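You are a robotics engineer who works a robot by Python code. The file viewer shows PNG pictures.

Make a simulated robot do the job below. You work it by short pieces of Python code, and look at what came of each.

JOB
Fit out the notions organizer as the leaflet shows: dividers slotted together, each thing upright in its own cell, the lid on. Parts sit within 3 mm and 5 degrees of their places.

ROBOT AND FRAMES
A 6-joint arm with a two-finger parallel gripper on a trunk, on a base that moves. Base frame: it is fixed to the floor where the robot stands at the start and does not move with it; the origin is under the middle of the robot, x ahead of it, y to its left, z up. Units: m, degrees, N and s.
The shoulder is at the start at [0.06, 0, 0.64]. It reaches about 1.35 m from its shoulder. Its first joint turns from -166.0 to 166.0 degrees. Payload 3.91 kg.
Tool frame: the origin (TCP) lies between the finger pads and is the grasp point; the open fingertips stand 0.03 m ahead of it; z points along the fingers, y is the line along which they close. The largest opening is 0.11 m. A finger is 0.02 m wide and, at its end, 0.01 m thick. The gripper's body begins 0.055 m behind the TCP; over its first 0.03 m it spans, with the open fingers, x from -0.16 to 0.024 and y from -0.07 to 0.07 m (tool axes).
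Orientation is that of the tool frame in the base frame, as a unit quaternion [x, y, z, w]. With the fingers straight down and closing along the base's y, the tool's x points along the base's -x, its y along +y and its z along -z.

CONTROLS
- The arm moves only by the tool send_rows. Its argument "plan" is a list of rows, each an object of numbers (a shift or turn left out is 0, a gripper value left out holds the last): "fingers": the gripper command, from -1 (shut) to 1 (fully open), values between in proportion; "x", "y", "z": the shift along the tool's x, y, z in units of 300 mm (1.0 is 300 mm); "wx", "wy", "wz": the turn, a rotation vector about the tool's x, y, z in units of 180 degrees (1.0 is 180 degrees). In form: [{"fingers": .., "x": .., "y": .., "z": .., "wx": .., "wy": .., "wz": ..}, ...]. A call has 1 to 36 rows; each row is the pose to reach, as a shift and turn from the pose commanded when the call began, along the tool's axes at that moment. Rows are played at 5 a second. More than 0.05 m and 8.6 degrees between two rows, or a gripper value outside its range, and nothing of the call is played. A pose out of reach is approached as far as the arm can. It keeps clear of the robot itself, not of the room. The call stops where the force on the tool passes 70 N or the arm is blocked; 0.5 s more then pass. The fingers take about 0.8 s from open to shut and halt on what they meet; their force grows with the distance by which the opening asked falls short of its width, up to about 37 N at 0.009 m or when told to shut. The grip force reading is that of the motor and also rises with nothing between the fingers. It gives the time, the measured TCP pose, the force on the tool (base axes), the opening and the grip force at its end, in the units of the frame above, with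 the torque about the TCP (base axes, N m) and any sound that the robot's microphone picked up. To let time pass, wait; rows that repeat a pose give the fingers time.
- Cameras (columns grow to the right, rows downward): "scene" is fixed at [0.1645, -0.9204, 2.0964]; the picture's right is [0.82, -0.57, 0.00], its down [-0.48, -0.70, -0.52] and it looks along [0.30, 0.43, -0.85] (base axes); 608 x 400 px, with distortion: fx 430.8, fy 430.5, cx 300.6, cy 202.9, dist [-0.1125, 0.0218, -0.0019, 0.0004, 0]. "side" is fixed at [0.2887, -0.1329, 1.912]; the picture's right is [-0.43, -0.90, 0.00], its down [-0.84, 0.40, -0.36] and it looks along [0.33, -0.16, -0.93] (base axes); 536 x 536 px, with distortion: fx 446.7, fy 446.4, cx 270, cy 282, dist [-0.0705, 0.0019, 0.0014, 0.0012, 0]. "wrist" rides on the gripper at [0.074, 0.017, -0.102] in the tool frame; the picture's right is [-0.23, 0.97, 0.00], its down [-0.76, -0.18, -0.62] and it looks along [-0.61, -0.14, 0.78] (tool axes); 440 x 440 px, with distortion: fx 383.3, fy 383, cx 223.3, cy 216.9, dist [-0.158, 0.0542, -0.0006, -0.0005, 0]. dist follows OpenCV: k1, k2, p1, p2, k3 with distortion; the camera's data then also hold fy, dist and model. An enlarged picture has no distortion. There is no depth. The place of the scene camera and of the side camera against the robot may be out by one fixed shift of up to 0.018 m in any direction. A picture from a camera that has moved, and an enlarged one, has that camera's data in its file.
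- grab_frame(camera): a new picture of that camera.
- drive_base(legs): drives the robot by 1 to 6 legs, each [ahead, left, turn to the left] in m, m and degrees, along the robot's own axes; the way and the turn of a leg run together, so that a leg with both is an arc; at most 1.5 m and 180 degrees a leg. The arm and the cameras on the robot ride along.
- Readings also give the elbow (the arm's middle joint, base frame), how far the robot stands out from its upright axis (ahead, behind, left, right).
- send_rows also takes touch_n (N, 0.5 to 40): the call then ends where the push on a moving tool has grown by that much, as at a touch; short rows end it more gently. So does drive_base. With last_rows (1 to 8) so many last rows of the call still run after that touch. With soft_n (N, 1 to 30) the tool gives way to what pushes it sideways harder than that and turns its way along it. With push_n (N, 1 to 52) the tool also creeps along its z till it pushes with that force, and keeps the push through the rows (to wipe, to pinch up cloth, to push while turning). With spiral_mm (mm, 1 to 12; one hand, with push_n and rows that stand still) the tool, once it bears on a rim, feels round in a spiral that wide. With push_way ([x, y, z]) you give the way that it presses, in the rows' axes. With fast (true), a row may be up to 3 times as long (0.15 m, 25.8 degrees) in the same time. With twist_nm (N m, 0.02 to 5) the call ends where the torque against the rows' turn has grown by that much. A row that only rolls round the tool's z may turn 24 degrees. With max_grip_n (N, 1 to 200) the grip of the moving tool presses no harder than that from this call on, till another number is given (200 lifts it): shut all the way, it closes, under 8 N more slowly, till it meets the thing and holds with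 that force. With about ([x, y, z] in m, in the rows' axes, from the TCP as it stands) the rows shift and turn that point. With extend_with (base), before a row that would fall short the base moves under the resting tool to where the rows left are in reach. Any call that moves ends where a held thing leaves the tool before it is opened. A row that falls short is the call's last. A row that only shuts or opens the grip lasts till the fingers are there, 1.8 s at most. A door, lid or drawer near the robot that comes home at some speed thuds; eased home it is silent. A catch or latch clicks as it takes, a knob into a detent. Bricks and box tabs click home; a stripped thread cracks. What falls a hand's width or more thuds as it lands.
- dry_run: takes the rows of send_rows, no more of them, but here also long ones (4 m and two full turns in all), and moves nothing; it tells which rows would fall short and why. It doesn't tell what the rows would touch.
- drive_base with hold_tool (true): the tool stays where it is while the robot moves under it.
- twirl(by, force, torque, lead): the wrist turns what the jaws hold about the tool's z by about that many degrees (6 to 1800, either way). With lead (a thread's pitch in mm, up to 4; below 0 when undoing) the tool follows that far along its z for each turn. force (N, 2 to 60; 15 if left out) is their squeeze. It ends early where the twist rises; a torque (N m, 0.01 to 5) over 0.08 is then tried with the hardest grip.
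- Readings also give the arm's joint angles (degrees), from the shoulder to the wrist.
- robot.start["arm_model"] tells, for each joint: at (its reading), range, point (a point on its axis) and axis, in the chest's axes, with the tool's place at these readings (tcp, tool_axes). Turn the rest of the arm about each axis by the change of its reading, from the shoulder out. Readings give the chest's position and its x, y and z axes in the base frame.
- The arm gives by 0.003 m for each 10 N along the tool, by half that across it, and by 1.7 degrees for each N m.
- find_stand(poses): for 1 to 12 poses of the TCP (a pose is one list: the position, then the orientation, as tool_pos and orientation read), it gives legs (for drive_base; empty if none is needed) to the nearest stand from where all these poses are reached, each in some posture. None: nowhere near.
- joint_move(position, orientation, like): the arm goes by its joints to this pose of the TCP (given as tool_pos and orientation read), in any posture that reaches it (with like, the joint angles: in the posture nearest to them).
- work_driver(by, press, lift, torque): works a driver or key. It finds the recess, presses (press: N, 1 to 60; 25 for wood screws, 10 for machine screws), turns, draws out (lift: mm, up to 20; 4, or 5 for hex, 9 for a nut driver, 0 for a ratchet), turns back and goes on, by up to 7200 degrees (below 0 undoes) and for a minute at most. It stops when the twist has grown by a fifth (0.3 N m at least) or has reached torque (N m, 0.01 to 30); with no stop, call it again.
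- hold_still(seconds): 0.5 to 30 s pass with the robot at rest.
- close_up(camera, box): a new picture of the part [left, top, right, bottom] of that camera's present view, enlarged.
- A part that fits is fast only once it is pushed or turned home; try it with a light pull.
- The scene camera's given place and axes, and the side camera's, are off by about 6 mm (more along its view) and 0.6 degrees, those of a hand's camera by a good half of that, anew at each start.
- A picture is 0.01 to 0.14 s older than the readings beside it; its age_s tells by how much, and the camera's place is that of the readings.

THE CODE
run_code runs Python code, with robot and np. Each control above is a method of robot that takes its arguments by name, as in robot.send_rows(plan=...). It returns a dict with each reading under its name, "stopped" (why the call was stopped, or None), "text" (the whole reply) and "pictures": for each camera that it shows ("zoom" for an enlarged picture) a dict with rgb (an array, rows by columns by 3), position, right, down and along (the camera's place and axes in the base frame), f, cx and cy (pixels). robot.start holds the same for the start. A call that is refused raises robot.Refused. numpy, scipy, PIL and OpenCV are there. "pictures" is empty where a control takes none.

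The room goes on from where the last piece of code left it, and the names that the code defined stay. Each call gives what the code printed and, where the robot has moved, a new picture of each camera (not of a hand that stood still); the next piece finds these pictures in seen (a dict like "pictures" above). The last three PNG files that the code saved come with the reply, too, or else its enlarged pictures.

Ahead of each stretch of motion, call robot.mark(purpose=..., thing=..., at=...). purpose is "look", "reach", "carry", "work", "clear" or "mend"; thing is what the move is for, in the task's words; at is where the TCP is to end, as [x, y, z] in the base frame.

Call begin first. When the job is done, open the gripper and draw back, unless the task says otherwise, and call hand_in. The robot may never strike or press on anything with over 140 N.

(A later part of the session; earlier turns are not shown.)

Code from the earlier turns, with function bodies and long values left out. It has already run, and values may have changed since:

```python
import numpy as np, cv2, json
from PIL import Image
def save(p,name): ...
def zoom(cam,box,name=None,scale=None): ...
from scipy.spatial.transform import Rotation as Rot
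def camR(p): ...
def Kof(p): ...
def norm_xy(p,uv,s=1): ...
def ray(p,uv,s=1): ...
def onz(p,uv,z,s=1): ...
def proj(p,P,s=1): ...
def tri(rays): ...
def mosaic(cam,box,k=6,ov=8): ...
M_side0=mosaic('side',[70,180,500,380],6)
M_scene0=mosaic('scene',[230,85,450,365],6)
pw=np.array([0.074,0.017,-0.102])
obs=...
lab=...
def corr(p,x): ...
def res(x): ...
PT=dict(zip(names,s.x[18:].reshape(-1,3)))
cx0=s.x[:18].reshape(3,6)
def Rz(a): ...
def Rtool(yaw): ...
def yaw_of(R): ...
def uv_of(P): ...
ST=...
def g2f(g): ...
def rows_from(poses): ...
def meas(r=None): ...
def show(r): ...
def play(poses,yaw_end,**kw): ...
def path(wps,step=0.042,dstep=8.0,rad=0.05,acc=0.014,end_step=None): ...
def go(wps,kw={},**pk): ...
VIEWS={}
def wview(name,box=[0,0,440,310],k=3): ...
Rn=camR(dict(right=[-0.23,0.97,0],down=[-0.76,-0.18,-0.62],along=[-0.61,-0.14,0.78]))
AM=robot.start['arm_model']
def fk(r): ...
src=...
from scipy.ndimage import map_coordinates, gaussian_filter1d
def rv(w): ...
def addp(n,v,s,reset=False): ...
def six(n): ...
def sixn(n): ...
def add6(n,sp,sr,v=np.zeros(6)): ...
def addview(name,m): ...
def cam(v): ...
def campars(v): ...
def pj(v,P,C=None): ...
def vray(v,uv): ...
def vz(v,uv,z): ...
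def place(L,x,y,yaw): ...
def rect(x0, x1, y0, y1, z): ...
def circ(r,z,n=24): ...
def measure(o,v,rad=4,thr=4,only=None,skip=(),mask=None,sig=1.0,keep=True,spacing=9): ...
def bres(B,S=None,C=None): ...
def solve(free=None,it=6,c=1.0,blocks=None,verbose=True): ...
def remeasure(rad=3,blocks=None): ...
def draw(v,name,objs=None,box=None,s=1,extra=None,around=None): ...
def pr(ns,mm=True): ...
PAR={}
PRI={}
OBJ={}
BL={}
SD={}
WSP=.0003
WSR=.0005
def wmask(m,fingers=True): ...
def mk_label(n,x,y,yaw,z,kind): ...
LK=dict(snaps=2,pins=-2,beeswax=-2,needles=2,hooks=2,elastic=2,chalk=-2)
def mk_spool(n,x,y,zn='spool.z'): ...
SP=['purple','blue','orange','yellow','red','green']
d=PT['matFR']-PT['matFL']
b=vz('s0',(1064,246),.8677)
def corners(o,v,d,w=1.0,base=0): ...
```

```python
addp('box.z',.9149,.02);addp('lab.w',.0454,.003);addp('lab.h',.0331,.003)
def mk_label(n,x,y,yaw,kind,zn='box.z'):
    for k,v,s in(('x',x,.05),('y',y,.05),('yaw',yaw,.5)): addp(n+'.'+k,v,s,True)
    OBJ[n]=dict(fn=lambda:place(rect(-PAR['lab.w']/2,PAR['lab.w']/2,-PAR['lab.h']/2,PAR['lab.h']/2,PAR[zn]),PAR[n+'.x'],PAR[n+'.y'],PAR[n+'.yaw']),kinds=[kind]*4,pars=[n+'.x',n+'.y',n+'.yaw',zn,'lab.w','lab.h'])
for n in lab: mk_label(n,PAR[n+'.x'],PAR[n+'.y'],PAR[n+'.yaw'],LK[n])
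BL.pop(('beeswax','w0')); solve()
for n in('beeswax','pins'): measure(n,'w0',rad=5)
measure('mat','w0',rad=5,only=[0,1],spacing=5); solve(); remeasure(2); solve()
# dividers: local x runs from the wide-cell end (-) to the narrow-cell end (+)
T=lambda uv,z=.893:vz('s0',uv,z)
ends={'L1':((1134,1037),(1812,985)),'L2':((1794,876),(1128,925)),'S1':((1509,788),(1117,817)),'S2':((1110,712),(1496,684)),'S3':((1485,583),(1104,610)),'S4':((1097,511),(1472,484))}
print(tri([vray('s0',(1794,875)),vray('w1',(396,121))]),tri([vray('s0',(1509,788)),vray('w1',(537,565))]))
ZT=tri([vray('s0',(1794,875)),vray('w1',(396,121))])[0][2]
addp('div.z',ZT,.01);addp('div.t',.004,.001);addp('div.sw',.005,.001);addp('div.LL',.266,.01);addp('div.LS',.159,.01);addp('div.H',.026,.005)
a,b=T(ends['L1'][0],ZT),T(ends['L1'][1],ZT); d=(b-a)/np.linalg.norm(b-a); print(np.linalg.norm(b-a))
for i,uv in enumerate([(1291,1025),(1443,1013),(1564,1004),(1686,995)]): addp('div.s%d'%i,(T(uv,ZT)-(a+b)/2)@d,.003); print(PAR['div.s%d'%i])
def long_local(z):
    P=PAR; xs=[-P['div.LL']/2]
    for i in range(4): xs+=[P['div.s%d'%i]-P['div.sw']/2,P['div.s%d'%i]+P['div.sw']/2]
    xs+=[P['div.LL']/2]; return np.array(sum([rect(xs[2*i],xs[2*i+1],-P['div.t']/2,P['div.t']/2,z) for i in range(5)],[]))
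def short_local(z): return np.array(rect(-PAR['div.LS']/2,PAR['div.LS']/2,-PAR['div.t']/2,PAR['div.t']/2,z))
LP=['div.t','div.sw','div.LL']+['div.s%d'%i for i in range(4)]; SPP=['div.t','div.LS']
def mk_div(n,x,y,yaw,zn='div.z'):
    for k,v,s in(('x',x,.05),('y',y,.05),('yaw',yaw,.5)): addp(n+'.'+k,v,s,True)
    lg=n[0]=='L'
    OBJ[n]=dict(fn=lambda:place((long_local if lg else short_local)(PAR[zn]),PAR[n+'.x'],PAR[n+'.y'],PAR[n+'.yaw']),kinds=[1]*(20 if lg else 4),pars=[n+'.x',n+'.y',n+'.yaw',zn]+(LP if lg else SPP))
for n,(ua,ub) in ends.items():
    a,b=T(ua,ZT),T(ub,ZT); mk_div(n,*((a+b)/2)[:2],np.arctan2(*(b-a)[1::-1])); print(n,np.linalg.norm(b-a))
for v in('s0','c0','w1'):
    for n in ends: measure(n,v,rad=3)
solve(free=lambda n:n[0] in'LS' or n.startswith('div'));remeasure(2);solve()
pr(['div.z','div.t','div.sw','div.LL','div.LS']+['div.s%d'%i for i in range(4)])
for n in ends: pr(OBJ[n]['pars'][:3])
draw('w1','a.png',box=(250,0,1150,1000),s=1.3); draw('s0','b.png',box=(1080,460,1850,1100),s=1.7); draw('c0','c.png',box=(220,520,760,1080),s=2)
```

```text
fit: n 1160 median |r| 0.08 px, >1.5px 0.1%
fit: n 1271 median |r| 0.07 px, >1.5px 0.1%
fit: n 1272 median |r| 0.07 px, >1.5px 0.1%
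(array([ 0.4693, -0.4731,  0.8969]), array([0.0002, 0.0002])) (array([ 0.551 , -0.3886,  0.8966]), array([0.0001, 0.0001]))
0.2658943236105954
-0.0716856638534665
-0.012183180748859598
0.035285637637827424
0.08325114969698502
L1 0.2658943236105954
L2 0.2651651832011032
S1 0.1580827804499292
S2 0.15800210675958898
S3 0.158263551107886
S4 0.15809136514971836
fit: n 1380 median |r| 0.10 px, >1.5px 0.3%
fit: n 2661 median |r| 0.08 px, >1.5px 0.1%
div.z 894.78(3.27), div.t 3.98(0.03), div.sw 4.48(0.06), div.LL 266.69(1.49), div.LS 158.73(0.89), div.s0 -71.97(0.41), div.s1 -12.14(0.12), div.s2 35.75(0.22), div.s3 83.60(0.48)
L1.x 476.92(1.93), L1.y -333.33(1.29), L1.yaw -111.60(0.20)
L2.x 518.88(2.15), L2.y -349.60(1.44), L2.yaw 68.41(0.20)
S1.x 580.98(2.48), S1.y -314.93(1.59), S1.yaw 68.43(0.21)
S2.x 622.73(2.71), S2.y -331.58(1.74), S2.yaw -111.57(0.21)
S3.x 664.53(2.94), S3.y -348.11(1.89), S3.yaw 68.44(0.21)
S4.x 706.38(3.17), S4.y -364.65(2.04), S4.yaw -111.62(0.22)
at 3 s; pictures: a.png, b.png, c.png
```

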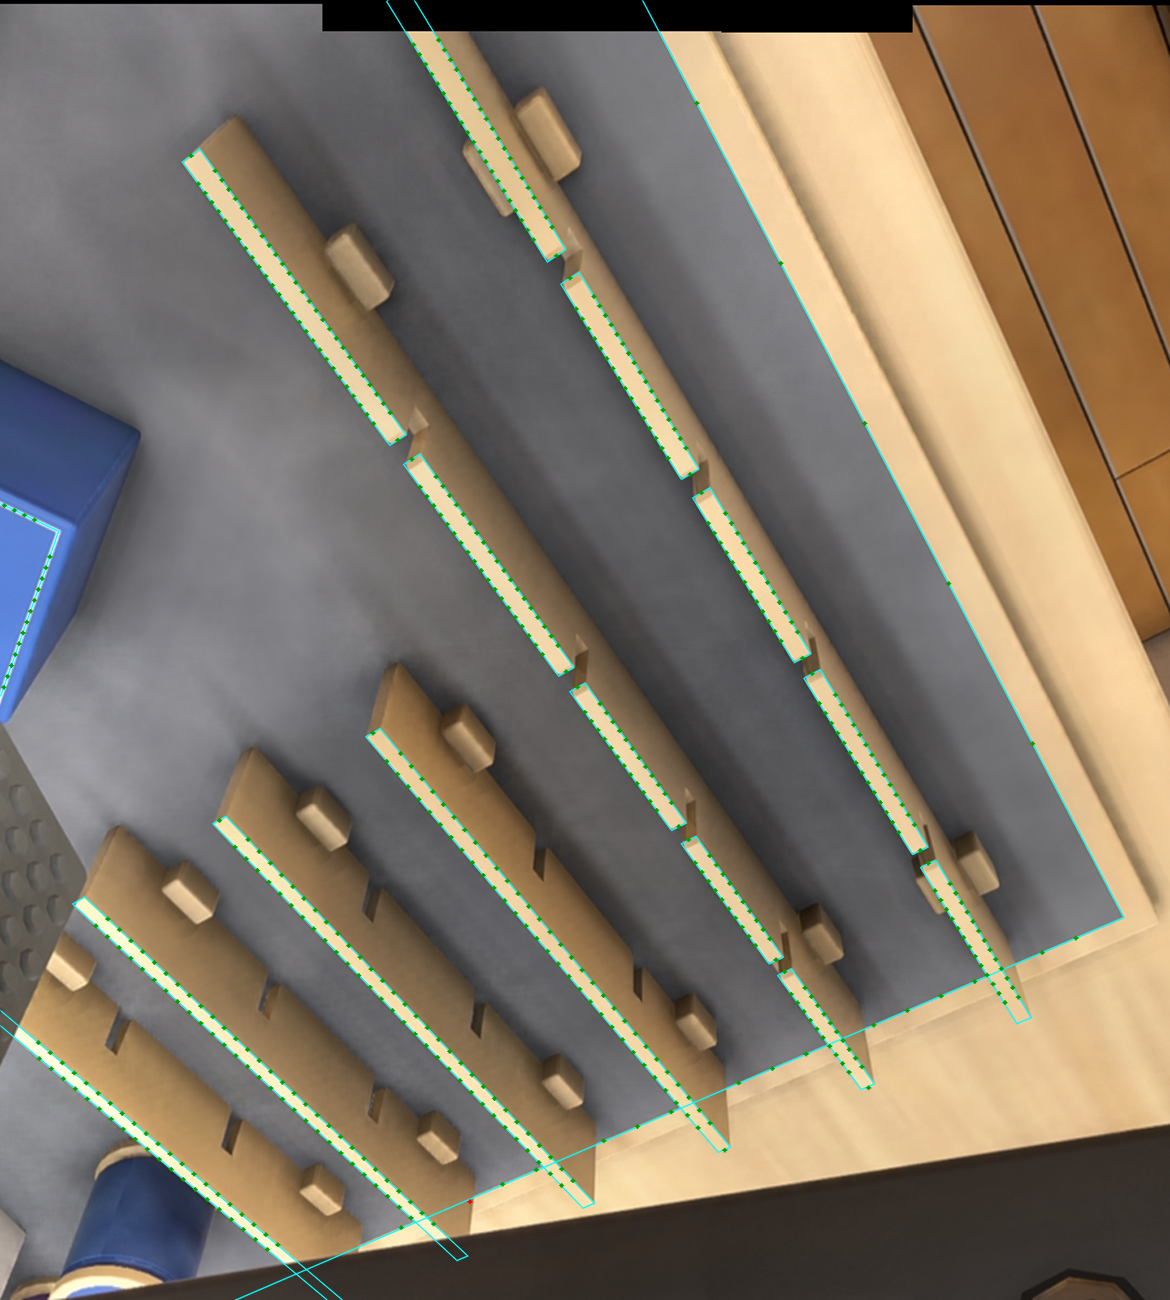

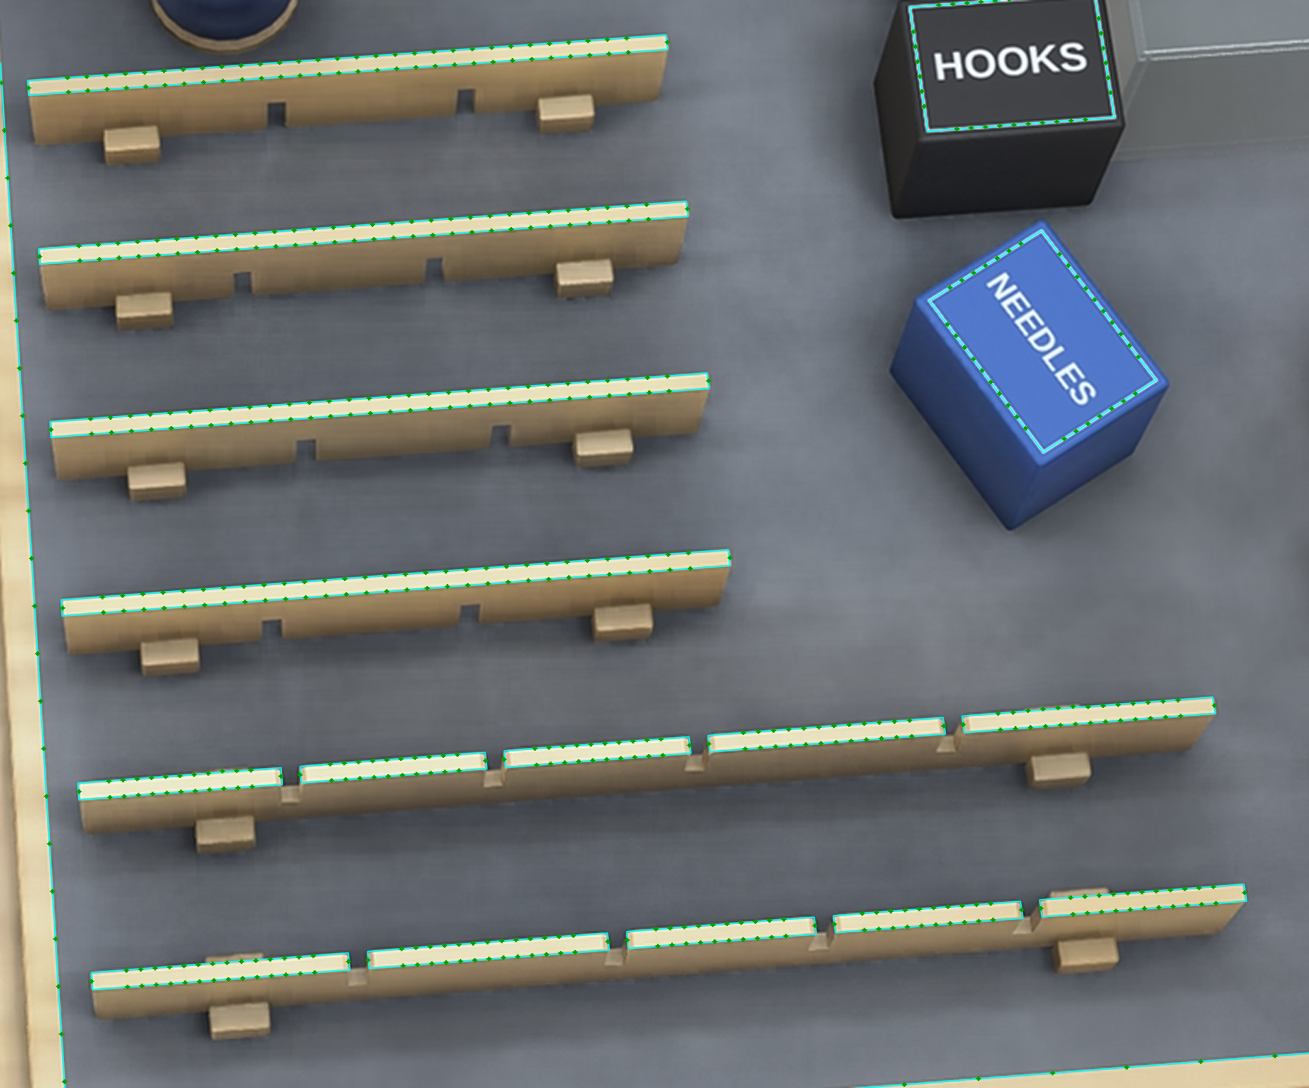

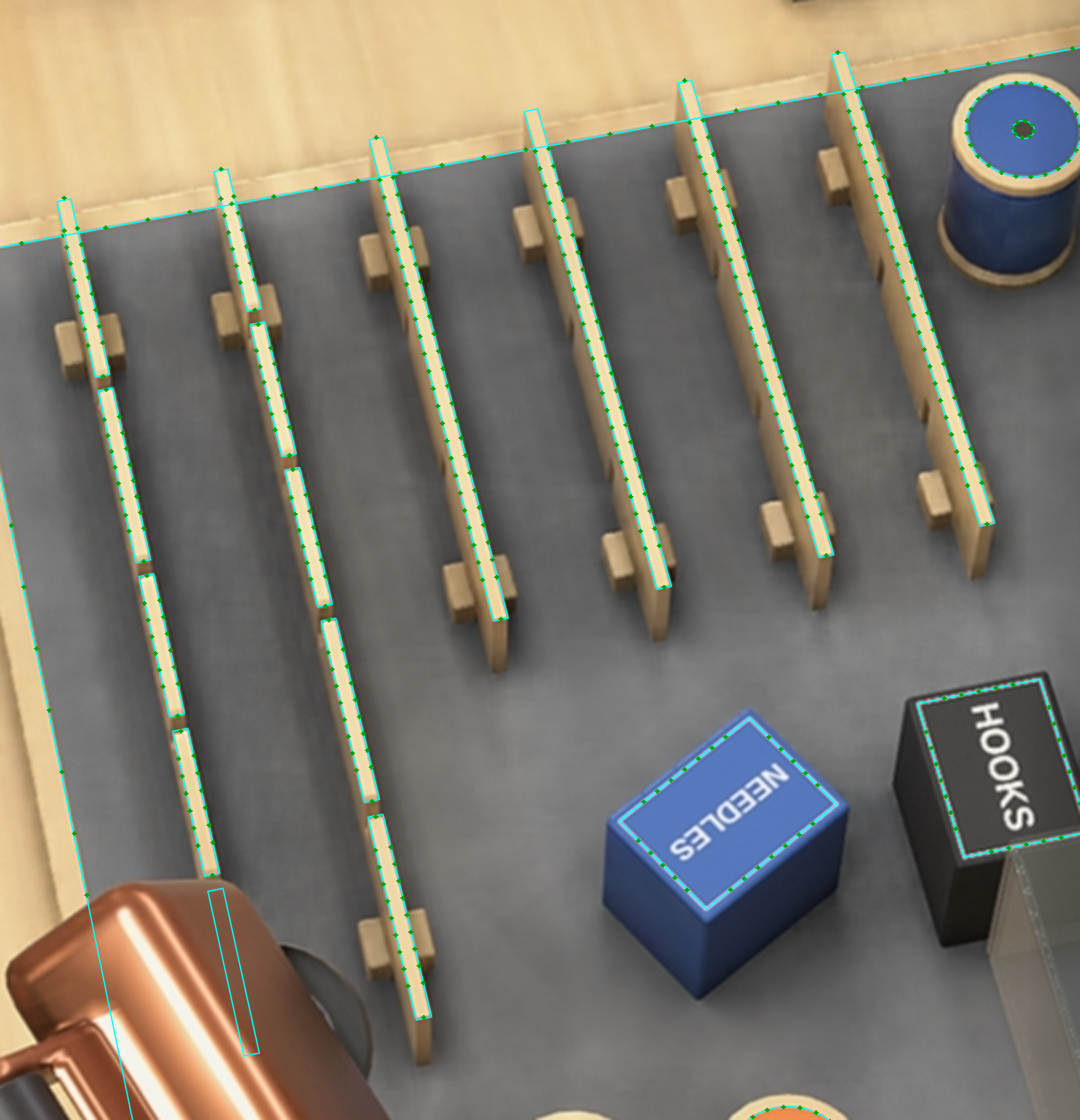

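```python
c=np.array([tri([vray('s0',obs[n]['side']),vray('c0',obs[n]['scene'])])[0] for n in('tFL','tFR','tBR','tBL')]); print(c)
d=c[1]-c[0]+c[2]-c[3]
for k,v,s in(('x',c.mean(0)[0],.05),('y',c.mean(0)[1],.05),('yaw',np.arctan2(d[1],d[0]),.1)): addp('tray.'+k,v,s,True)
A=np.linalg.norm(d)/4;B_=np.linalg.norm(c[3]-c[0]+c[2]-c[1])/4; print(A,B_)
for k,v,s in(('z',c[:,2].mean(),.01),('A',A,.003),('B',B_,.003),('a',A-.007,.003),('b',B_-.007,.003),('gd',.0035,.001),('gw',.005,.001),('zf',.8685,.005),('v0',-.0300,.003),('v1',.018,.003)): addp('T.'+k,v,s,True)
for i in range(4): addp('T.u%d'%i,PAR['div.s%d'%i],.003,True)
TP=['T.'+k for k in('z','A','B','a','b','gd','gw','zf','v0','v1','u0','u1','u2','u3')]
def tray_local():
    P={k[2:]:PAR[k] for k in TP}; z=P['z']; S=rect(-P['A'],P['A'],-P['B'],P['B'],z)+rect(-P['a'],P['a'],-P['b'],P['b'],P['zf'])
    us=[-P['a']]+sum([[P['u%d'%i]-P['gw']/2,P['u%d'%i]+P['gw']/2] for i in range(4)],[])+[P['a']]
    vs=[-P['b']]+sum([[P['v%d'%i]-P['gw']/2,P['v%d'%i]+P['gw']/2] for i in range(2)],[])+[P['b']]
    for i in range(5): S+=rect(us[2*i],us[2*i+1],-P['b']-P['gd'],-P['b'],z)   # front 8..27
    for i in range(5): S+=rect(us[2*i],us[2*i+1],P['b'],P['b']+P['gd'],z)     # back 28..47
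    for i in range(3): S+=rect(-P['a']-P['gd'],-P['a'],vs[2*i],vs[2*i+1],z)   # left 48..59
    for i in range(3): S+=rect(P['a'],P['a']+P['gd'],vs[2*i],vs[2*i+1],z)     # right 60..71
    return np.array(S)
TK=[0]*4+[1]*4+[0,1,0,1]*10+[1,0,1,0]*6
for i in range(5): TK[8+4*i]=-2; TK[28+4*i+2]=-2
for i in range(3): TK[48+4*i+3]=-2; TK[60+4*i+1]=-2
def mk_tray(n,x,y,yaw):
    for k,v,s in(('x',x,.05),('y',y,.05),('yaw',yaw,.1)): addp(n+'.'+k,v,s,True)
    OBJ[n]=dict(fn=lambda:place(tray_local(),PAR[n+'.x'],PAR[n+'.y'],PAR[n+'.yaw']),kinds=TK,pars=[n+'.x',n+'.y',n+'.yaw']+TP)
mk_tray('tray',PAR['tray.x'],PAR['tray.y'],PAR['tray.yaw'])
def tloc(P,n='tray'):
    P=np.asarray(P,float); c,s=np.cos(PAR[n+'.yaw']),np.sin(PAR[n+'.yaw']); dx,dy=P[...,0]-PAR[n+'.x'],P[...,1]-PAR[n+'.y']; return np.stack([c*dx+s*dy,-s*dx+c*dy,P[...,2]],-1)
for uv in [(145,853),(134,968),(805,806),(807,923),(302,703),(690,674),(160,716),(130,1086),(797,671)]: print(tloc(vz('s0',uv,PAR['T.z'])))
print(tri([vray('s0',(189,744)),vray('c0',(394,117))]))
draw('s0','a.png',objs=['tray'],box=(80,630,880,1160),s=1.8)
```

```text
[[ 0.6751  0.158   0.8969]
 [ 0.5713 -0.0982  0.9007]
 [ 0.7248 -0.1595  0.9025]
 [ 0.8297  0.0958  0.8973]]
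0.13813837327997344 0.08298088750762596
[-0.1307  0.0171  0.8993]
[-0.1312 -0.0299  0.8993]
[0.1323 0.019  0.8993]
[ 0.1327 -0.0295  0.8993]
[-0.0719  0.0769  0.8993]
[0.0859 0.0788 0.8993]
[-0.1293  0.0752  0.8993]
[-0.1289 -0.0769  0.8993]
[0.1296 0.0772 0.8993]
(array([0.8205, 0.0916, 0.8627]), array([0.0005, 0.0005]))
at 3 s; pictures: a.png
```

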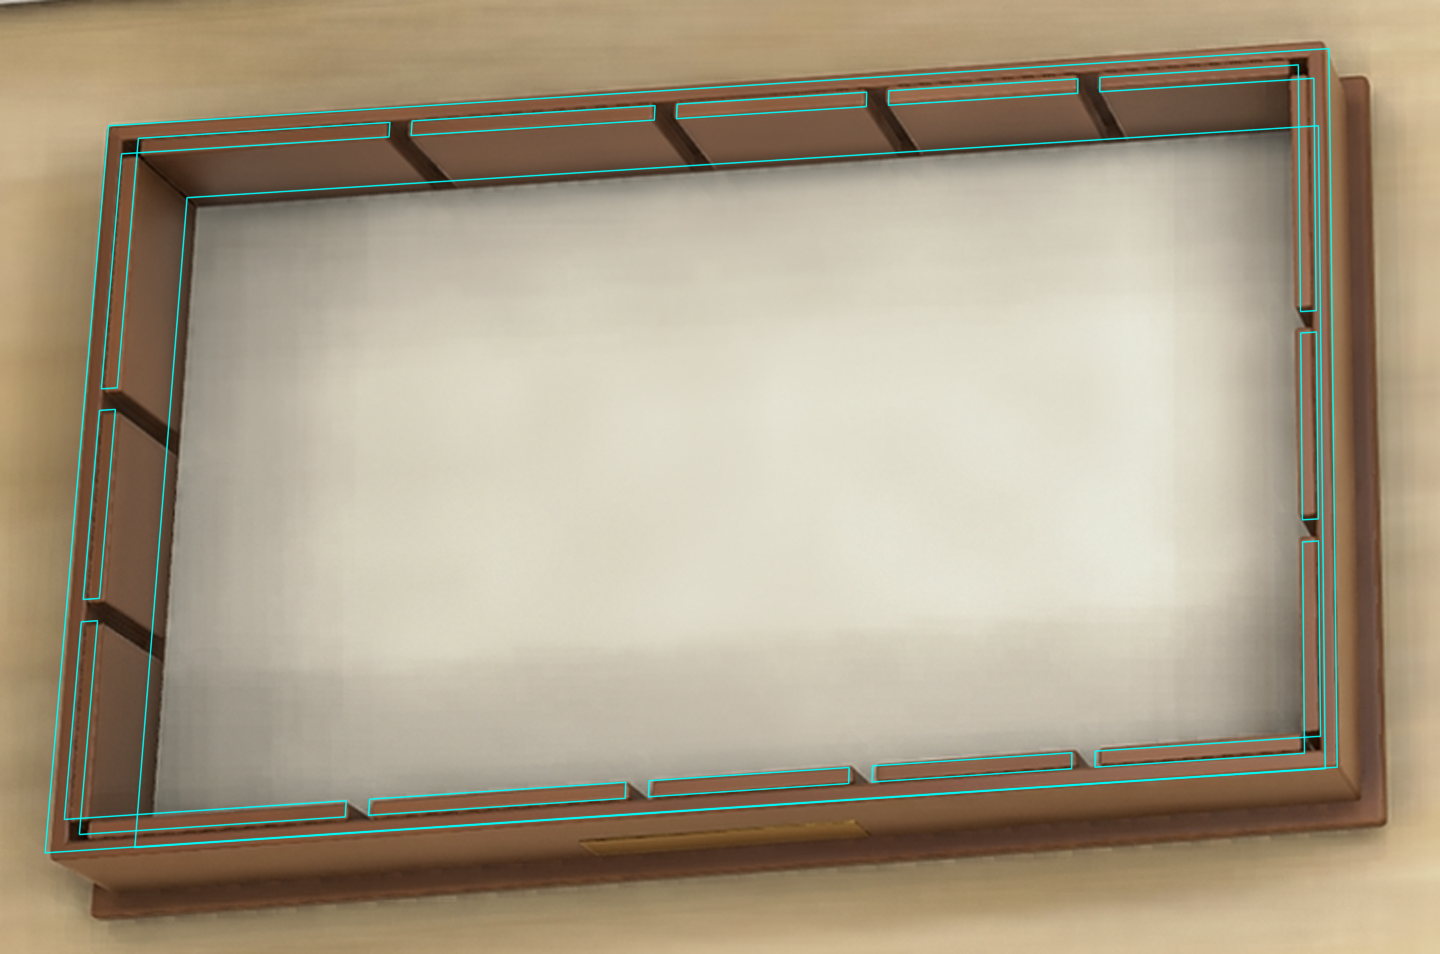

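```python
corners('tray','s0',{0:(108,1105),1:(824,1056),2:(815,654),3:(141,701)})
corners('tray','c0',{0:(145,110),1:(217,445),2:(492,396),3:(401,69)})
PAR['T.zf']=.866
solve(c=5)
for c in('side','scene','wrist','w0_','w1_'): print(c,six(c)*1e3)
print(bres(BL[('tray','s0')]),bres(BL[('tray','c0')]))
PAR['T.a']=PAR['T.A']-.0075;PAR['T.b']=PAR['T.B']-.0075
print(tri([vray('s0',(189,744)),vray('c0',(394,117))]))
PAR['T.zf']=tri([vray('s0',(189,744)),vray('c0',(394,117))])[0][2]
measure('tray','s0',rad=3,skip=(4,5),thr=2);measure('tray','c0',rad=3,skip=(4,5),thr=2)
solve();remeasure(2);solve()
pr(OBJ['tray']['pars']);pr(['sidef','scenef','wristf','mat.z','div.z','box.z'])
for c in('side','scene','wrist','w0_','w1_'): print(c,six(c)*1e3)
draw('s0','a.png',objs=['tray'],box=(80,630,880,1160),s=1.8);draw('c0','b.png',objs=['tray'],box=(120,50,520,510),s=2.6)
```

```text
fit: n 2677 median |r| 0.09 px, >1.5px 0.2%
side [ 9.4561 -8.3443 12.7888  1.9117 -2.3775 -9.4314]
scene [  4.977  -12.7741  11.6644  -6.0906   7.9149   7.7853]
wrist [ 3.9703  2.3819  3.3721 -2.1496  2.0905  6.6668]
w0_ [ 0.0387 -0.0411 -0.5066 -0.162   0.333  -0.0685]
w1_ [-0.0515  0.0539  0.4945  0.4182 -0.0725  0.032 ]
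[ 0.4079 -0.5842 -1.7104 -1.616  -0.6295  0.4769 -0.2501  0.6997] [ 0.4592  1.2199  0.4157  1.2166  1.0091  1.9125  0.7194 -1.233 ]
(array([0.8199, 0.0909, 0.864 ]), array([0.0006, 0.0006]))
fit: n 3535 median |r| 0.11 px, >1.5px 2.0%
fit: n 3526 median |r| 0.11 px, >1.5px 0.2%
tray.x 699.68(2.84), tray.y -1.59(2.35), tray.yaw -111.79(0.20), T.z 900.58(2.56), T.A 137.57(0.66), T.B 83.67(0.41), T.a 129.73(0.62), T.b 75.91(0.36), T.gd 3.98(0.04), T.gw 4.95(0.09), T.zf 865.19(2.64), T.v0 -30.03(0.18), T.v1 17.94(0.14), T.u0 -71.85(0.36), T.u1 -12.03(0.12), T.u2 35.80(0.20), T.u3 83.74(0.41)
sidef 0.02(0.49), scenef 0.05(0.49), wristf 0.09(0.49), mat.z 864.86(2.64), div.z 896.02(2.57), box.z 914.62(2.53)
side [ 8.2476 -8.7669 12.6616  2.0657 -3.2549 -9.1455]
scene [  4.1831 -10.0696  12.3818  -7.6939   7.4228   7.6684]
wrist [ 4.4571  2.8166  2.5263 -2.365   1.7948  6.3461]
w0_ [ 0.0465 -0.0369 -0.4854 -0.057   0.2832 -0.163 ]
w1_ [-0.0576  0.048   0.4827  0.3097 -0.1249  0.1267]
at 3 s; pictures: a.png, b.png
```

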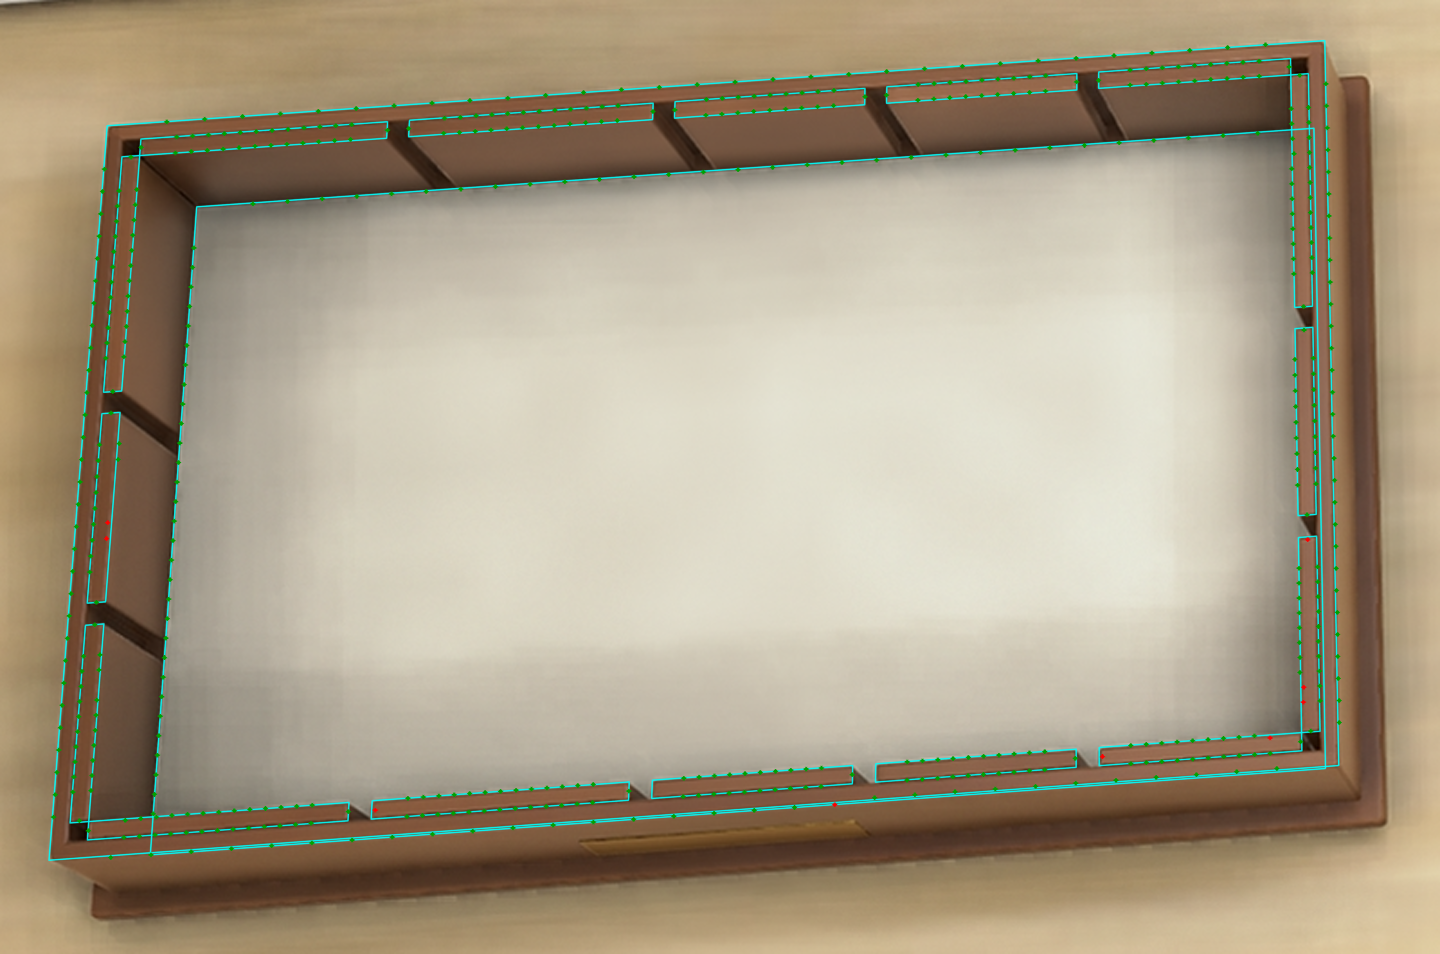

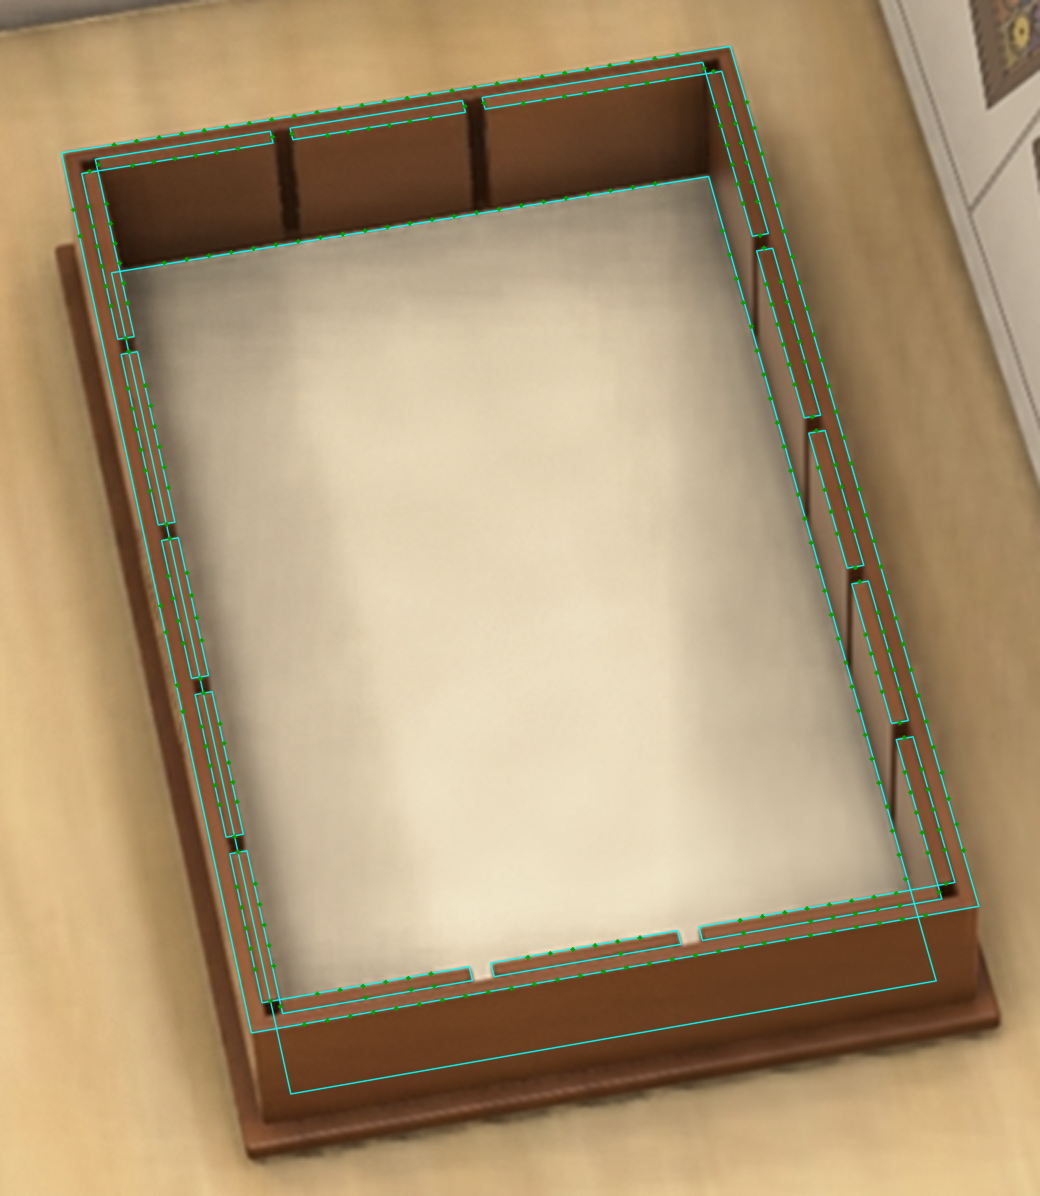

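```python
for k,v in dict(a=.130,b=.076,u0=-.072,u1=-.012,u2=.036,u3=.084,v0=-.030,v1=.018).items(): PRI['T.'+k]=(v,.00005)
for i,v in enumerate((-.072,-.012,.036,.084)): PRI['div.s%d'%i]=(v,.00005)
solve()
ph,ta=np.radians(13.2),np.radians(38.55)
RM=np.array([[-np.sin(ph),np.cos(ph),0],[-np.cos(ta)*np.cos(ph),-np.cos(ta)*np.sin(ph),-np.sin(ta)],[-np.sin(ta)*np.cos(ph),-np.sin(ta)*np.sin(ph),np.cos(ta)]]).T
PM=np.array([.0738,.0173,-.102])
def toolof(v,fit=True):
    m=VIEWS[v]; y=six(v+'_') if fit else np.zeros(6); R=rv(y[3:])@m['R0']@RM.T; return m['position']+y[:3]-R@PM,R
def offs(v,fit=True):
    p,R=toolof(v,fit); pc,Rc=VIEWS[v]['cmd']; return p-pc,Rot.from_matrix(R@Rc.T).as_rotvec()
def rep(v):
    p,R=toolof(v); dp,dr=offs(v); pm,Rm=VIEWS[v]['tool']
    print(v,'tool',p,'yaw %.2f'%yaw_of(R),'tilt',np.degrees(R[:2,2]).round(2),'| act-cmd',(dp*1e3).round(2),np.degrees(dr).round(2),'| read-act',((pm-p)*1e3).round(1),np.degrees(Rot.from_matrix(Rm@R.T).as_rotvec()).round(2),'| fit',(six(v+'_')*1e3).round(2))
rep('w0');rep('w1'); pr(OBJ['L2']['pars'][:4])
OFF={'p':np.zeros(3),'r':np.zeros(3)}
_path0=path
def path(wps,**pk):
    # targets are actual poses; OFF = actual - commanded
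    w2=[(np.array(p,float)-OFF['p'],y-np.degrees(OFF['r'][2]),g) for p,y,g in wps]
    P=_path0(w2,**pk); t1=np.r_[-OFF['r'][:2],0]+OFF.get('tilt',np.zeros(3))
    s=np.cumsum([max(np.linalg.norm(b[0]-a[0]),np.degrees(Rot.from_matrix(b[1]@a[1].T).magnitude())/pk.get('dstep',8.)*pk.get('step',.042),1e-9) for a,b in zip([(ST['p'],ST['R'])]+P[:-1],P)]); s/=s[-1]
    return [(p,rv(t1*t)@R,g) for (p,R,g),t in zip(P,s)]
def useoff(v,fit=True): OFF['p'],OFF['r']=offs(v,fit)
useoff('w1')
tg=np.array([PAR['L2.x'],PAR['L2.y'],.945]); yw=np.degrees(PAR['L2.yaw'])
r=go([(tg+[0,0,.04],yw,.035),(tg,yw,.028)])
m=wview('w2'); addview('w2',m); wmask(m,False); rep('w2')
draw('w2','a.png',objs=['L1','L2','S1','S2','S3','mat','tray'])
```

```text
fit: n 3526 median |r| 0.11 px, >1.5px 0.2%
w0 tool [ 0.2255 -0.5834  1.1067] yaw 0.10 tilt [-0.09  0.06] | act-cmd [-0.79  0.9  -0.52] [-0.05 -0.14  0.22] | read-act [ 0.8 -0.9  0.5] [ 0.05  0.14 -0.22] | fit [ 0.04 -0.04 -0.48 -0.13  0.32 -0.17]
w1 tool [ 0.4383 -0.407   1.0815] yaw 50.08 tilt [ 0.25 -0.21] | act-cmd [-1.69  2.99  1.48] [-0.21 -0.25  0.08] | read-act [ 0.9 -2.5  0.2] [-0.01 -0.11 -0.03] | fit [-0.05  0.05  0.48  0.38 -0.09  0.13]
L2.x 519.31(0.65), L2.y -349.86(1.38), L2.yaw 68.41(0.20), div.z 895.32(2.29)
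t 5.4 pos [ 0.5191 -0.3516  0.9464] yaw 68.40 tilt [-0.19  0.28] cmd-meas mm [ 1.9 -1.2 -2.9] F [-0.2, 0.0, 0.8] T [0.01, -0.01, 0.0] gap 0.0283 0.1 stop None
    joint angles: [37.5, -1.2, 0.0, 104.6, 0.0, 76.8, -105.9] | joints allow a turn about the tool's z of: [270.0, -60.0]
w2 cam in tool [ 0.0727  0.0152 -0.1012] [-27.4755 -34.3599  98.803 ]
w2 tool [ 0.521  -0.3513  0.9455] yaw 68.48 tilt [-0.36  0.3 ] | act-cmd [0.02 1.59 1.93] [0.09 0.11 0.16] | read-act [-1.9 -0.3  0.9] [-0.01 -0.17 -0.08] | fit [0. 0. 0. 0. 0. 0.]
at 5 s; pictures: scene, wrist, side, a.png
```

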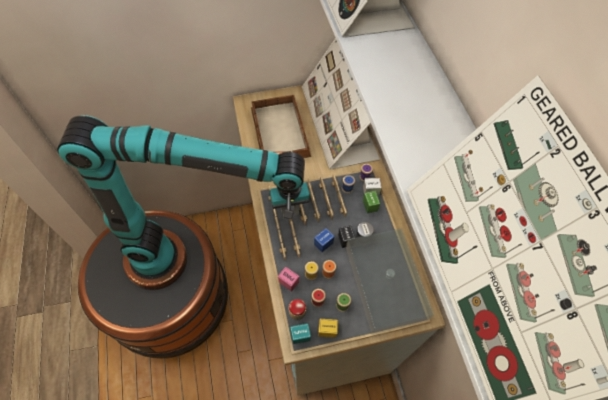

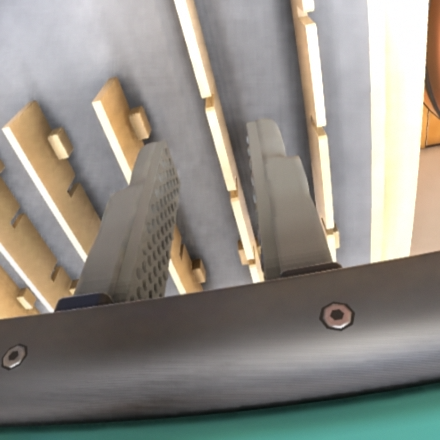

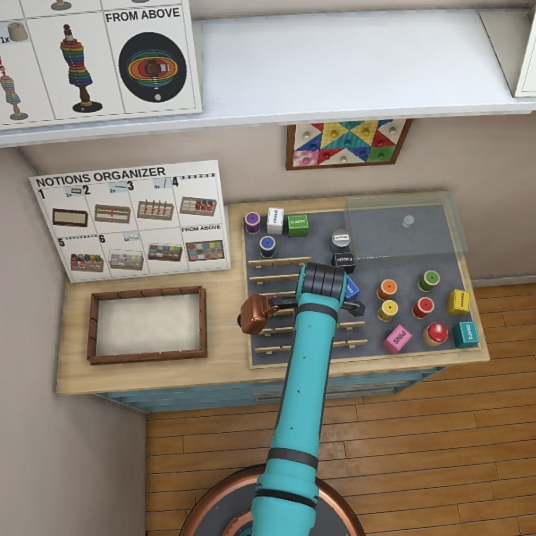

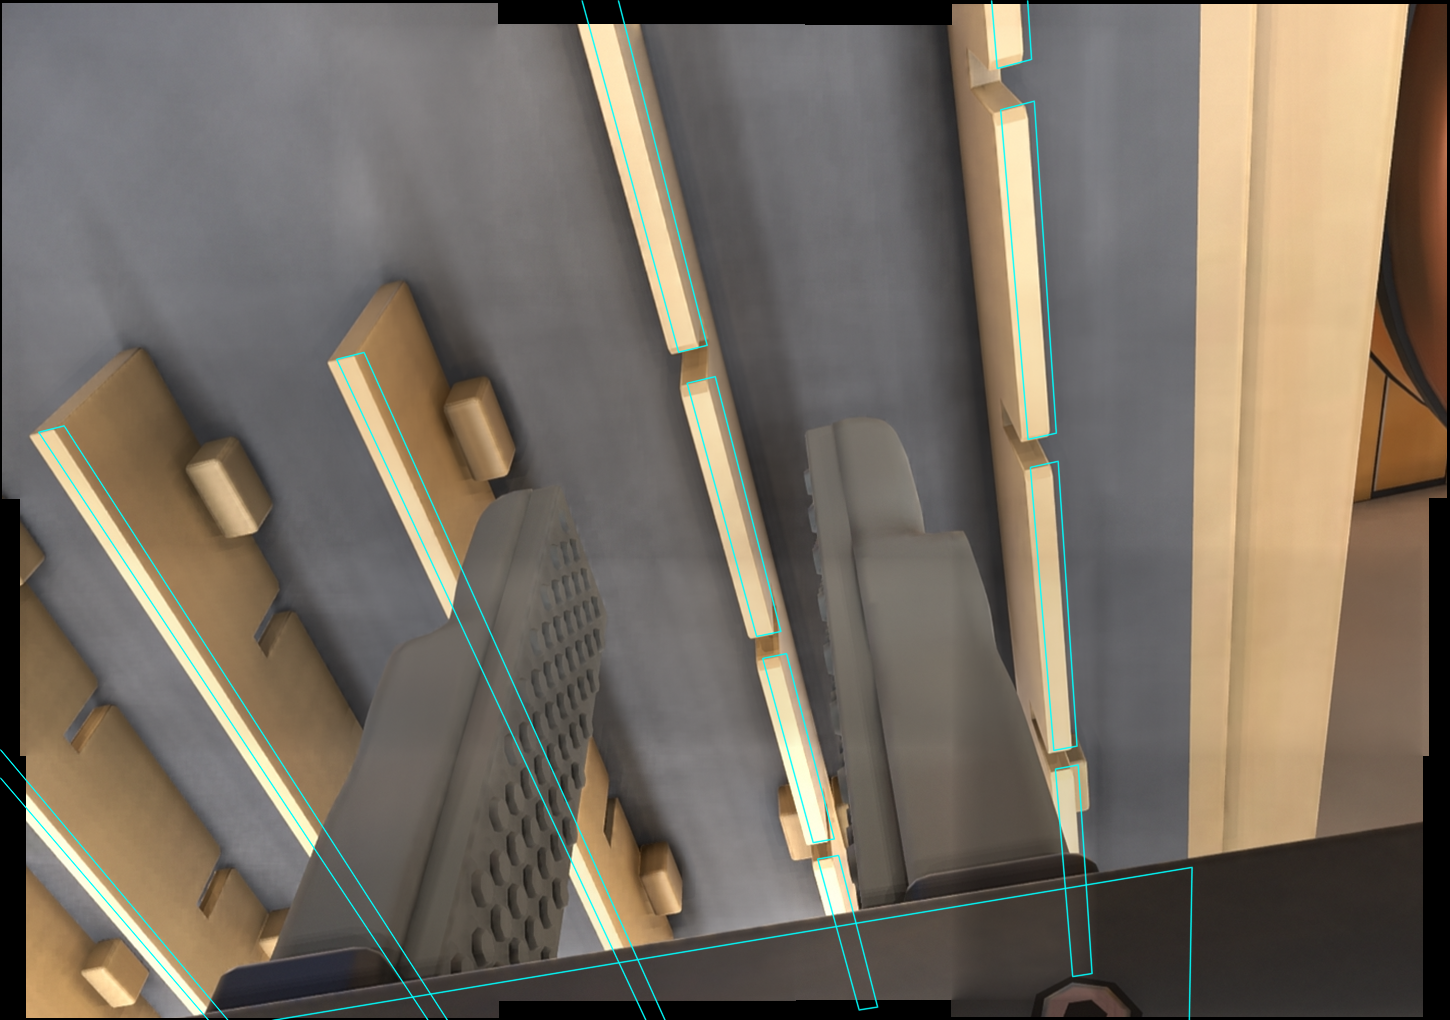

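```python
def polymask(v,polys):
    m=VIEWS[v]; mk=np.zeros(m['rgb'].shape[:2],np.uint8)
    for p in polys: cv2.fillPoly(mk,[np.array(p,np.int32)],1)
    m['mask']=(mk>0)|m.get('mask',False)
polymask('w2',[[(200,1020),(385,645),(445,615),(490,485),(570,478),(615,620),(565,960)],[(798,425),(895,410),(930,525),(970,525),(1105,880),(850,915)]])
for n in('L1','L2','S1','S2'): measure(n,'w2',rad=10,only=[i for i in range(20) if i%2==0] if n[0]=='L' else None,thr=6)
measure('mat','w2',rad=10,only=[0],spacing=4)
solve(c=3);remeasure(3);solve()
def calrep(vs):
    for c in('side','scene','wrist'): print(c,six(c)*1e3,np.array([SD[n] for n in sixn(c)])*1e3)
    for v in vs: rep(v)
calrep(['w0','w1','w2']); pr(OBJ['L2']['pars'][:4]+['mat.z','T.z','T.zf','div.LL','div.LS'])
def setnoise(sp,sr):
    global WSP,WSR
    WSP,WSR=sp,sr
    for v,m in VIEWS.items():
        if m['cam']=='wrist' and v+'_0' in PRI:
            for i in range(6): PRI[v+'_%d'%i]=(0,sp if i<3 else sr)
setnoise(.001,.002);solve();calrep(['w0','w1','w2']); pr(OBJ['L2']['pars'][:4]+['mat.z','T.z','T.zf'])
def fingers(v,gap):
    p,R=toolof(v); S=[]
    for s in(-1,1):
        c=[(-.01,s*gap/2,-.04),(-.01,s*gap/2,.03),(.01,s*gap/2,.03),(.01,s*gap/2,-.04)]; S+=[(c[i],c[i+1]) for i in range(3)]
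    return p+np.array(S)@R.T
draw('w2','a.png',extra=fingers('w2',.0283)); draw('w1','b.png',objs=[],extra=fingers('w1',.1099))
```

```text
fit: n 3810 median |r| 0.11 px, >1.5px 0.6%
fit: n 3875 median |r| 0.11 px, >1.5px 1.8%
side [ 9.2007 -8.1496 14.3488  2.1488 -3.3234 -9.3202] [0.8573 0.7974 2.3498 0.5767 0.5759 3.1322]
scene [  4.7419 -10.8713  14.7022  -7.8839   7.4485   7.4133] [2.2485 0.8444 2.485  0.5499 0.5337 3.1333]
wrist [ 4.1907  3.0876  3.2518 -2.8246  1.9657  6.1508] [0.4659 1.6409 1.8879 0.7194 2.0248 2.4774]
w0 tool [ 0.2255 -0.5833  1.1069] yaw 0.10 tilt [-0.08  0.07] | act-cmd [-0.81  1.03 -0.26] [-0.04 -0.15  0.21] | read-act [ 0.8 -1.   0.3] [ 0.04  0.15 -0.21] | fit [-0.    0.07 -0.24  0.1   0.13 -0.29]
w1 tool [ 0.4387 -0.4073  1.0818] yaw 50.07 tilt [ 0.25 -0.21] | act-cmd [-1.33  2.67  1.8 ] [-0.21 -0.25  0.07] | read-act [ 0.5 -2.2 -0.1] [-0.   -0.1  -0.01] | fit [ 0.28 -0.24  0.79  0.35 -0.23 -0.16]
w2 tool [ 0.5207 -0.3511  0.9449] yaw 68.50 tilt [-0.36  0.28] | act-cmd [-0.29  1.76  1.36] [0.07 0.11 0.18] | read-act [-1.6 -0.5  1.5] [ 0.   -0.17 -0.11] | fit [-0.29  0.18 -0.55 -0.26 -0.01  0.42]
L2.x 519.91(0.53), L2.y -349.52(1.11), L2.yaw 68.39(0.18), div.z 895.42(2.28), mat.z 864.23(2.29), T.z 899.97(2.28), T.zf 864.49(2.29), div.LL 266.86(0.18), div.LS 158.89(0.13)
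fit: n 3875 median |r| 0.10 px, >1.5px 1.8%
side [ 8.6621 -8.6418 14.4963  2.1105 -3.3061 -9.2344] [1.4525 1.3352 2.376  0.5988 0.5849 3.4411]
scene [  4.3128 -11.4939  14.8817  -7.8291   7.4998   7.5211] [2.5647 1.3731 2.5154 0.5654 0.5377 3.4408]
wrist [ 3.9797  2.7041  2.5906 -2.2995  1.4372  5.5086] [1.1601 1.8246 2.0046 1.3462 2.3909 2.8093]
w0 tool [ 0.2258 -0.5835  1.1069] yaw 0.06 tilt [-0.05  0.08] | act-cmd [-0.48  0.83 -0.31] [-0.04 -0.18  0.17] | read-act [ 0.5 -0.8  0.3] [ 0.04  0.18 -0.17] | fit [ 0.29 -0.08 -0.33  0.15 -0.39 -0.96]
w1 tool [ 0.4387 -0.4073  1.0819] yaw 50.07 tilt [ 0.2  -0.12] | act-cmd [-1.33  2.67  1.95] [-0.12 -0.2   0.07] | read-act [ 0.5 -2.2 -0.2] [-0.09 -0.15 -0.02] | fit [ 0.39 -0.41  0.93  1.9   0.69 -0.04]
w2 tool [ 0.5203 -0.3508  0.9448] yaw 68.51 tilt [-0.31  0.22] | act-cmd [-0.72  2.1   1.26] [0.02 0.06 0.18] | read-act [-1.2 -0.8  1.6] [ 0.06 -0.12 -0.11] | fit [-0.81  0.62 -0.63 -1.28 -0.86  0.46]
L2.x 519.36(1.20), L2.y -350.02(1.56), L2.yaw 68.40(0.20), div.z 895.60(2.31), mat.z 864.48(2.32), T.z 900.17(2.31), T.zf 864.68(2.32)
at 5 s; pictures: a.png, b.png
```

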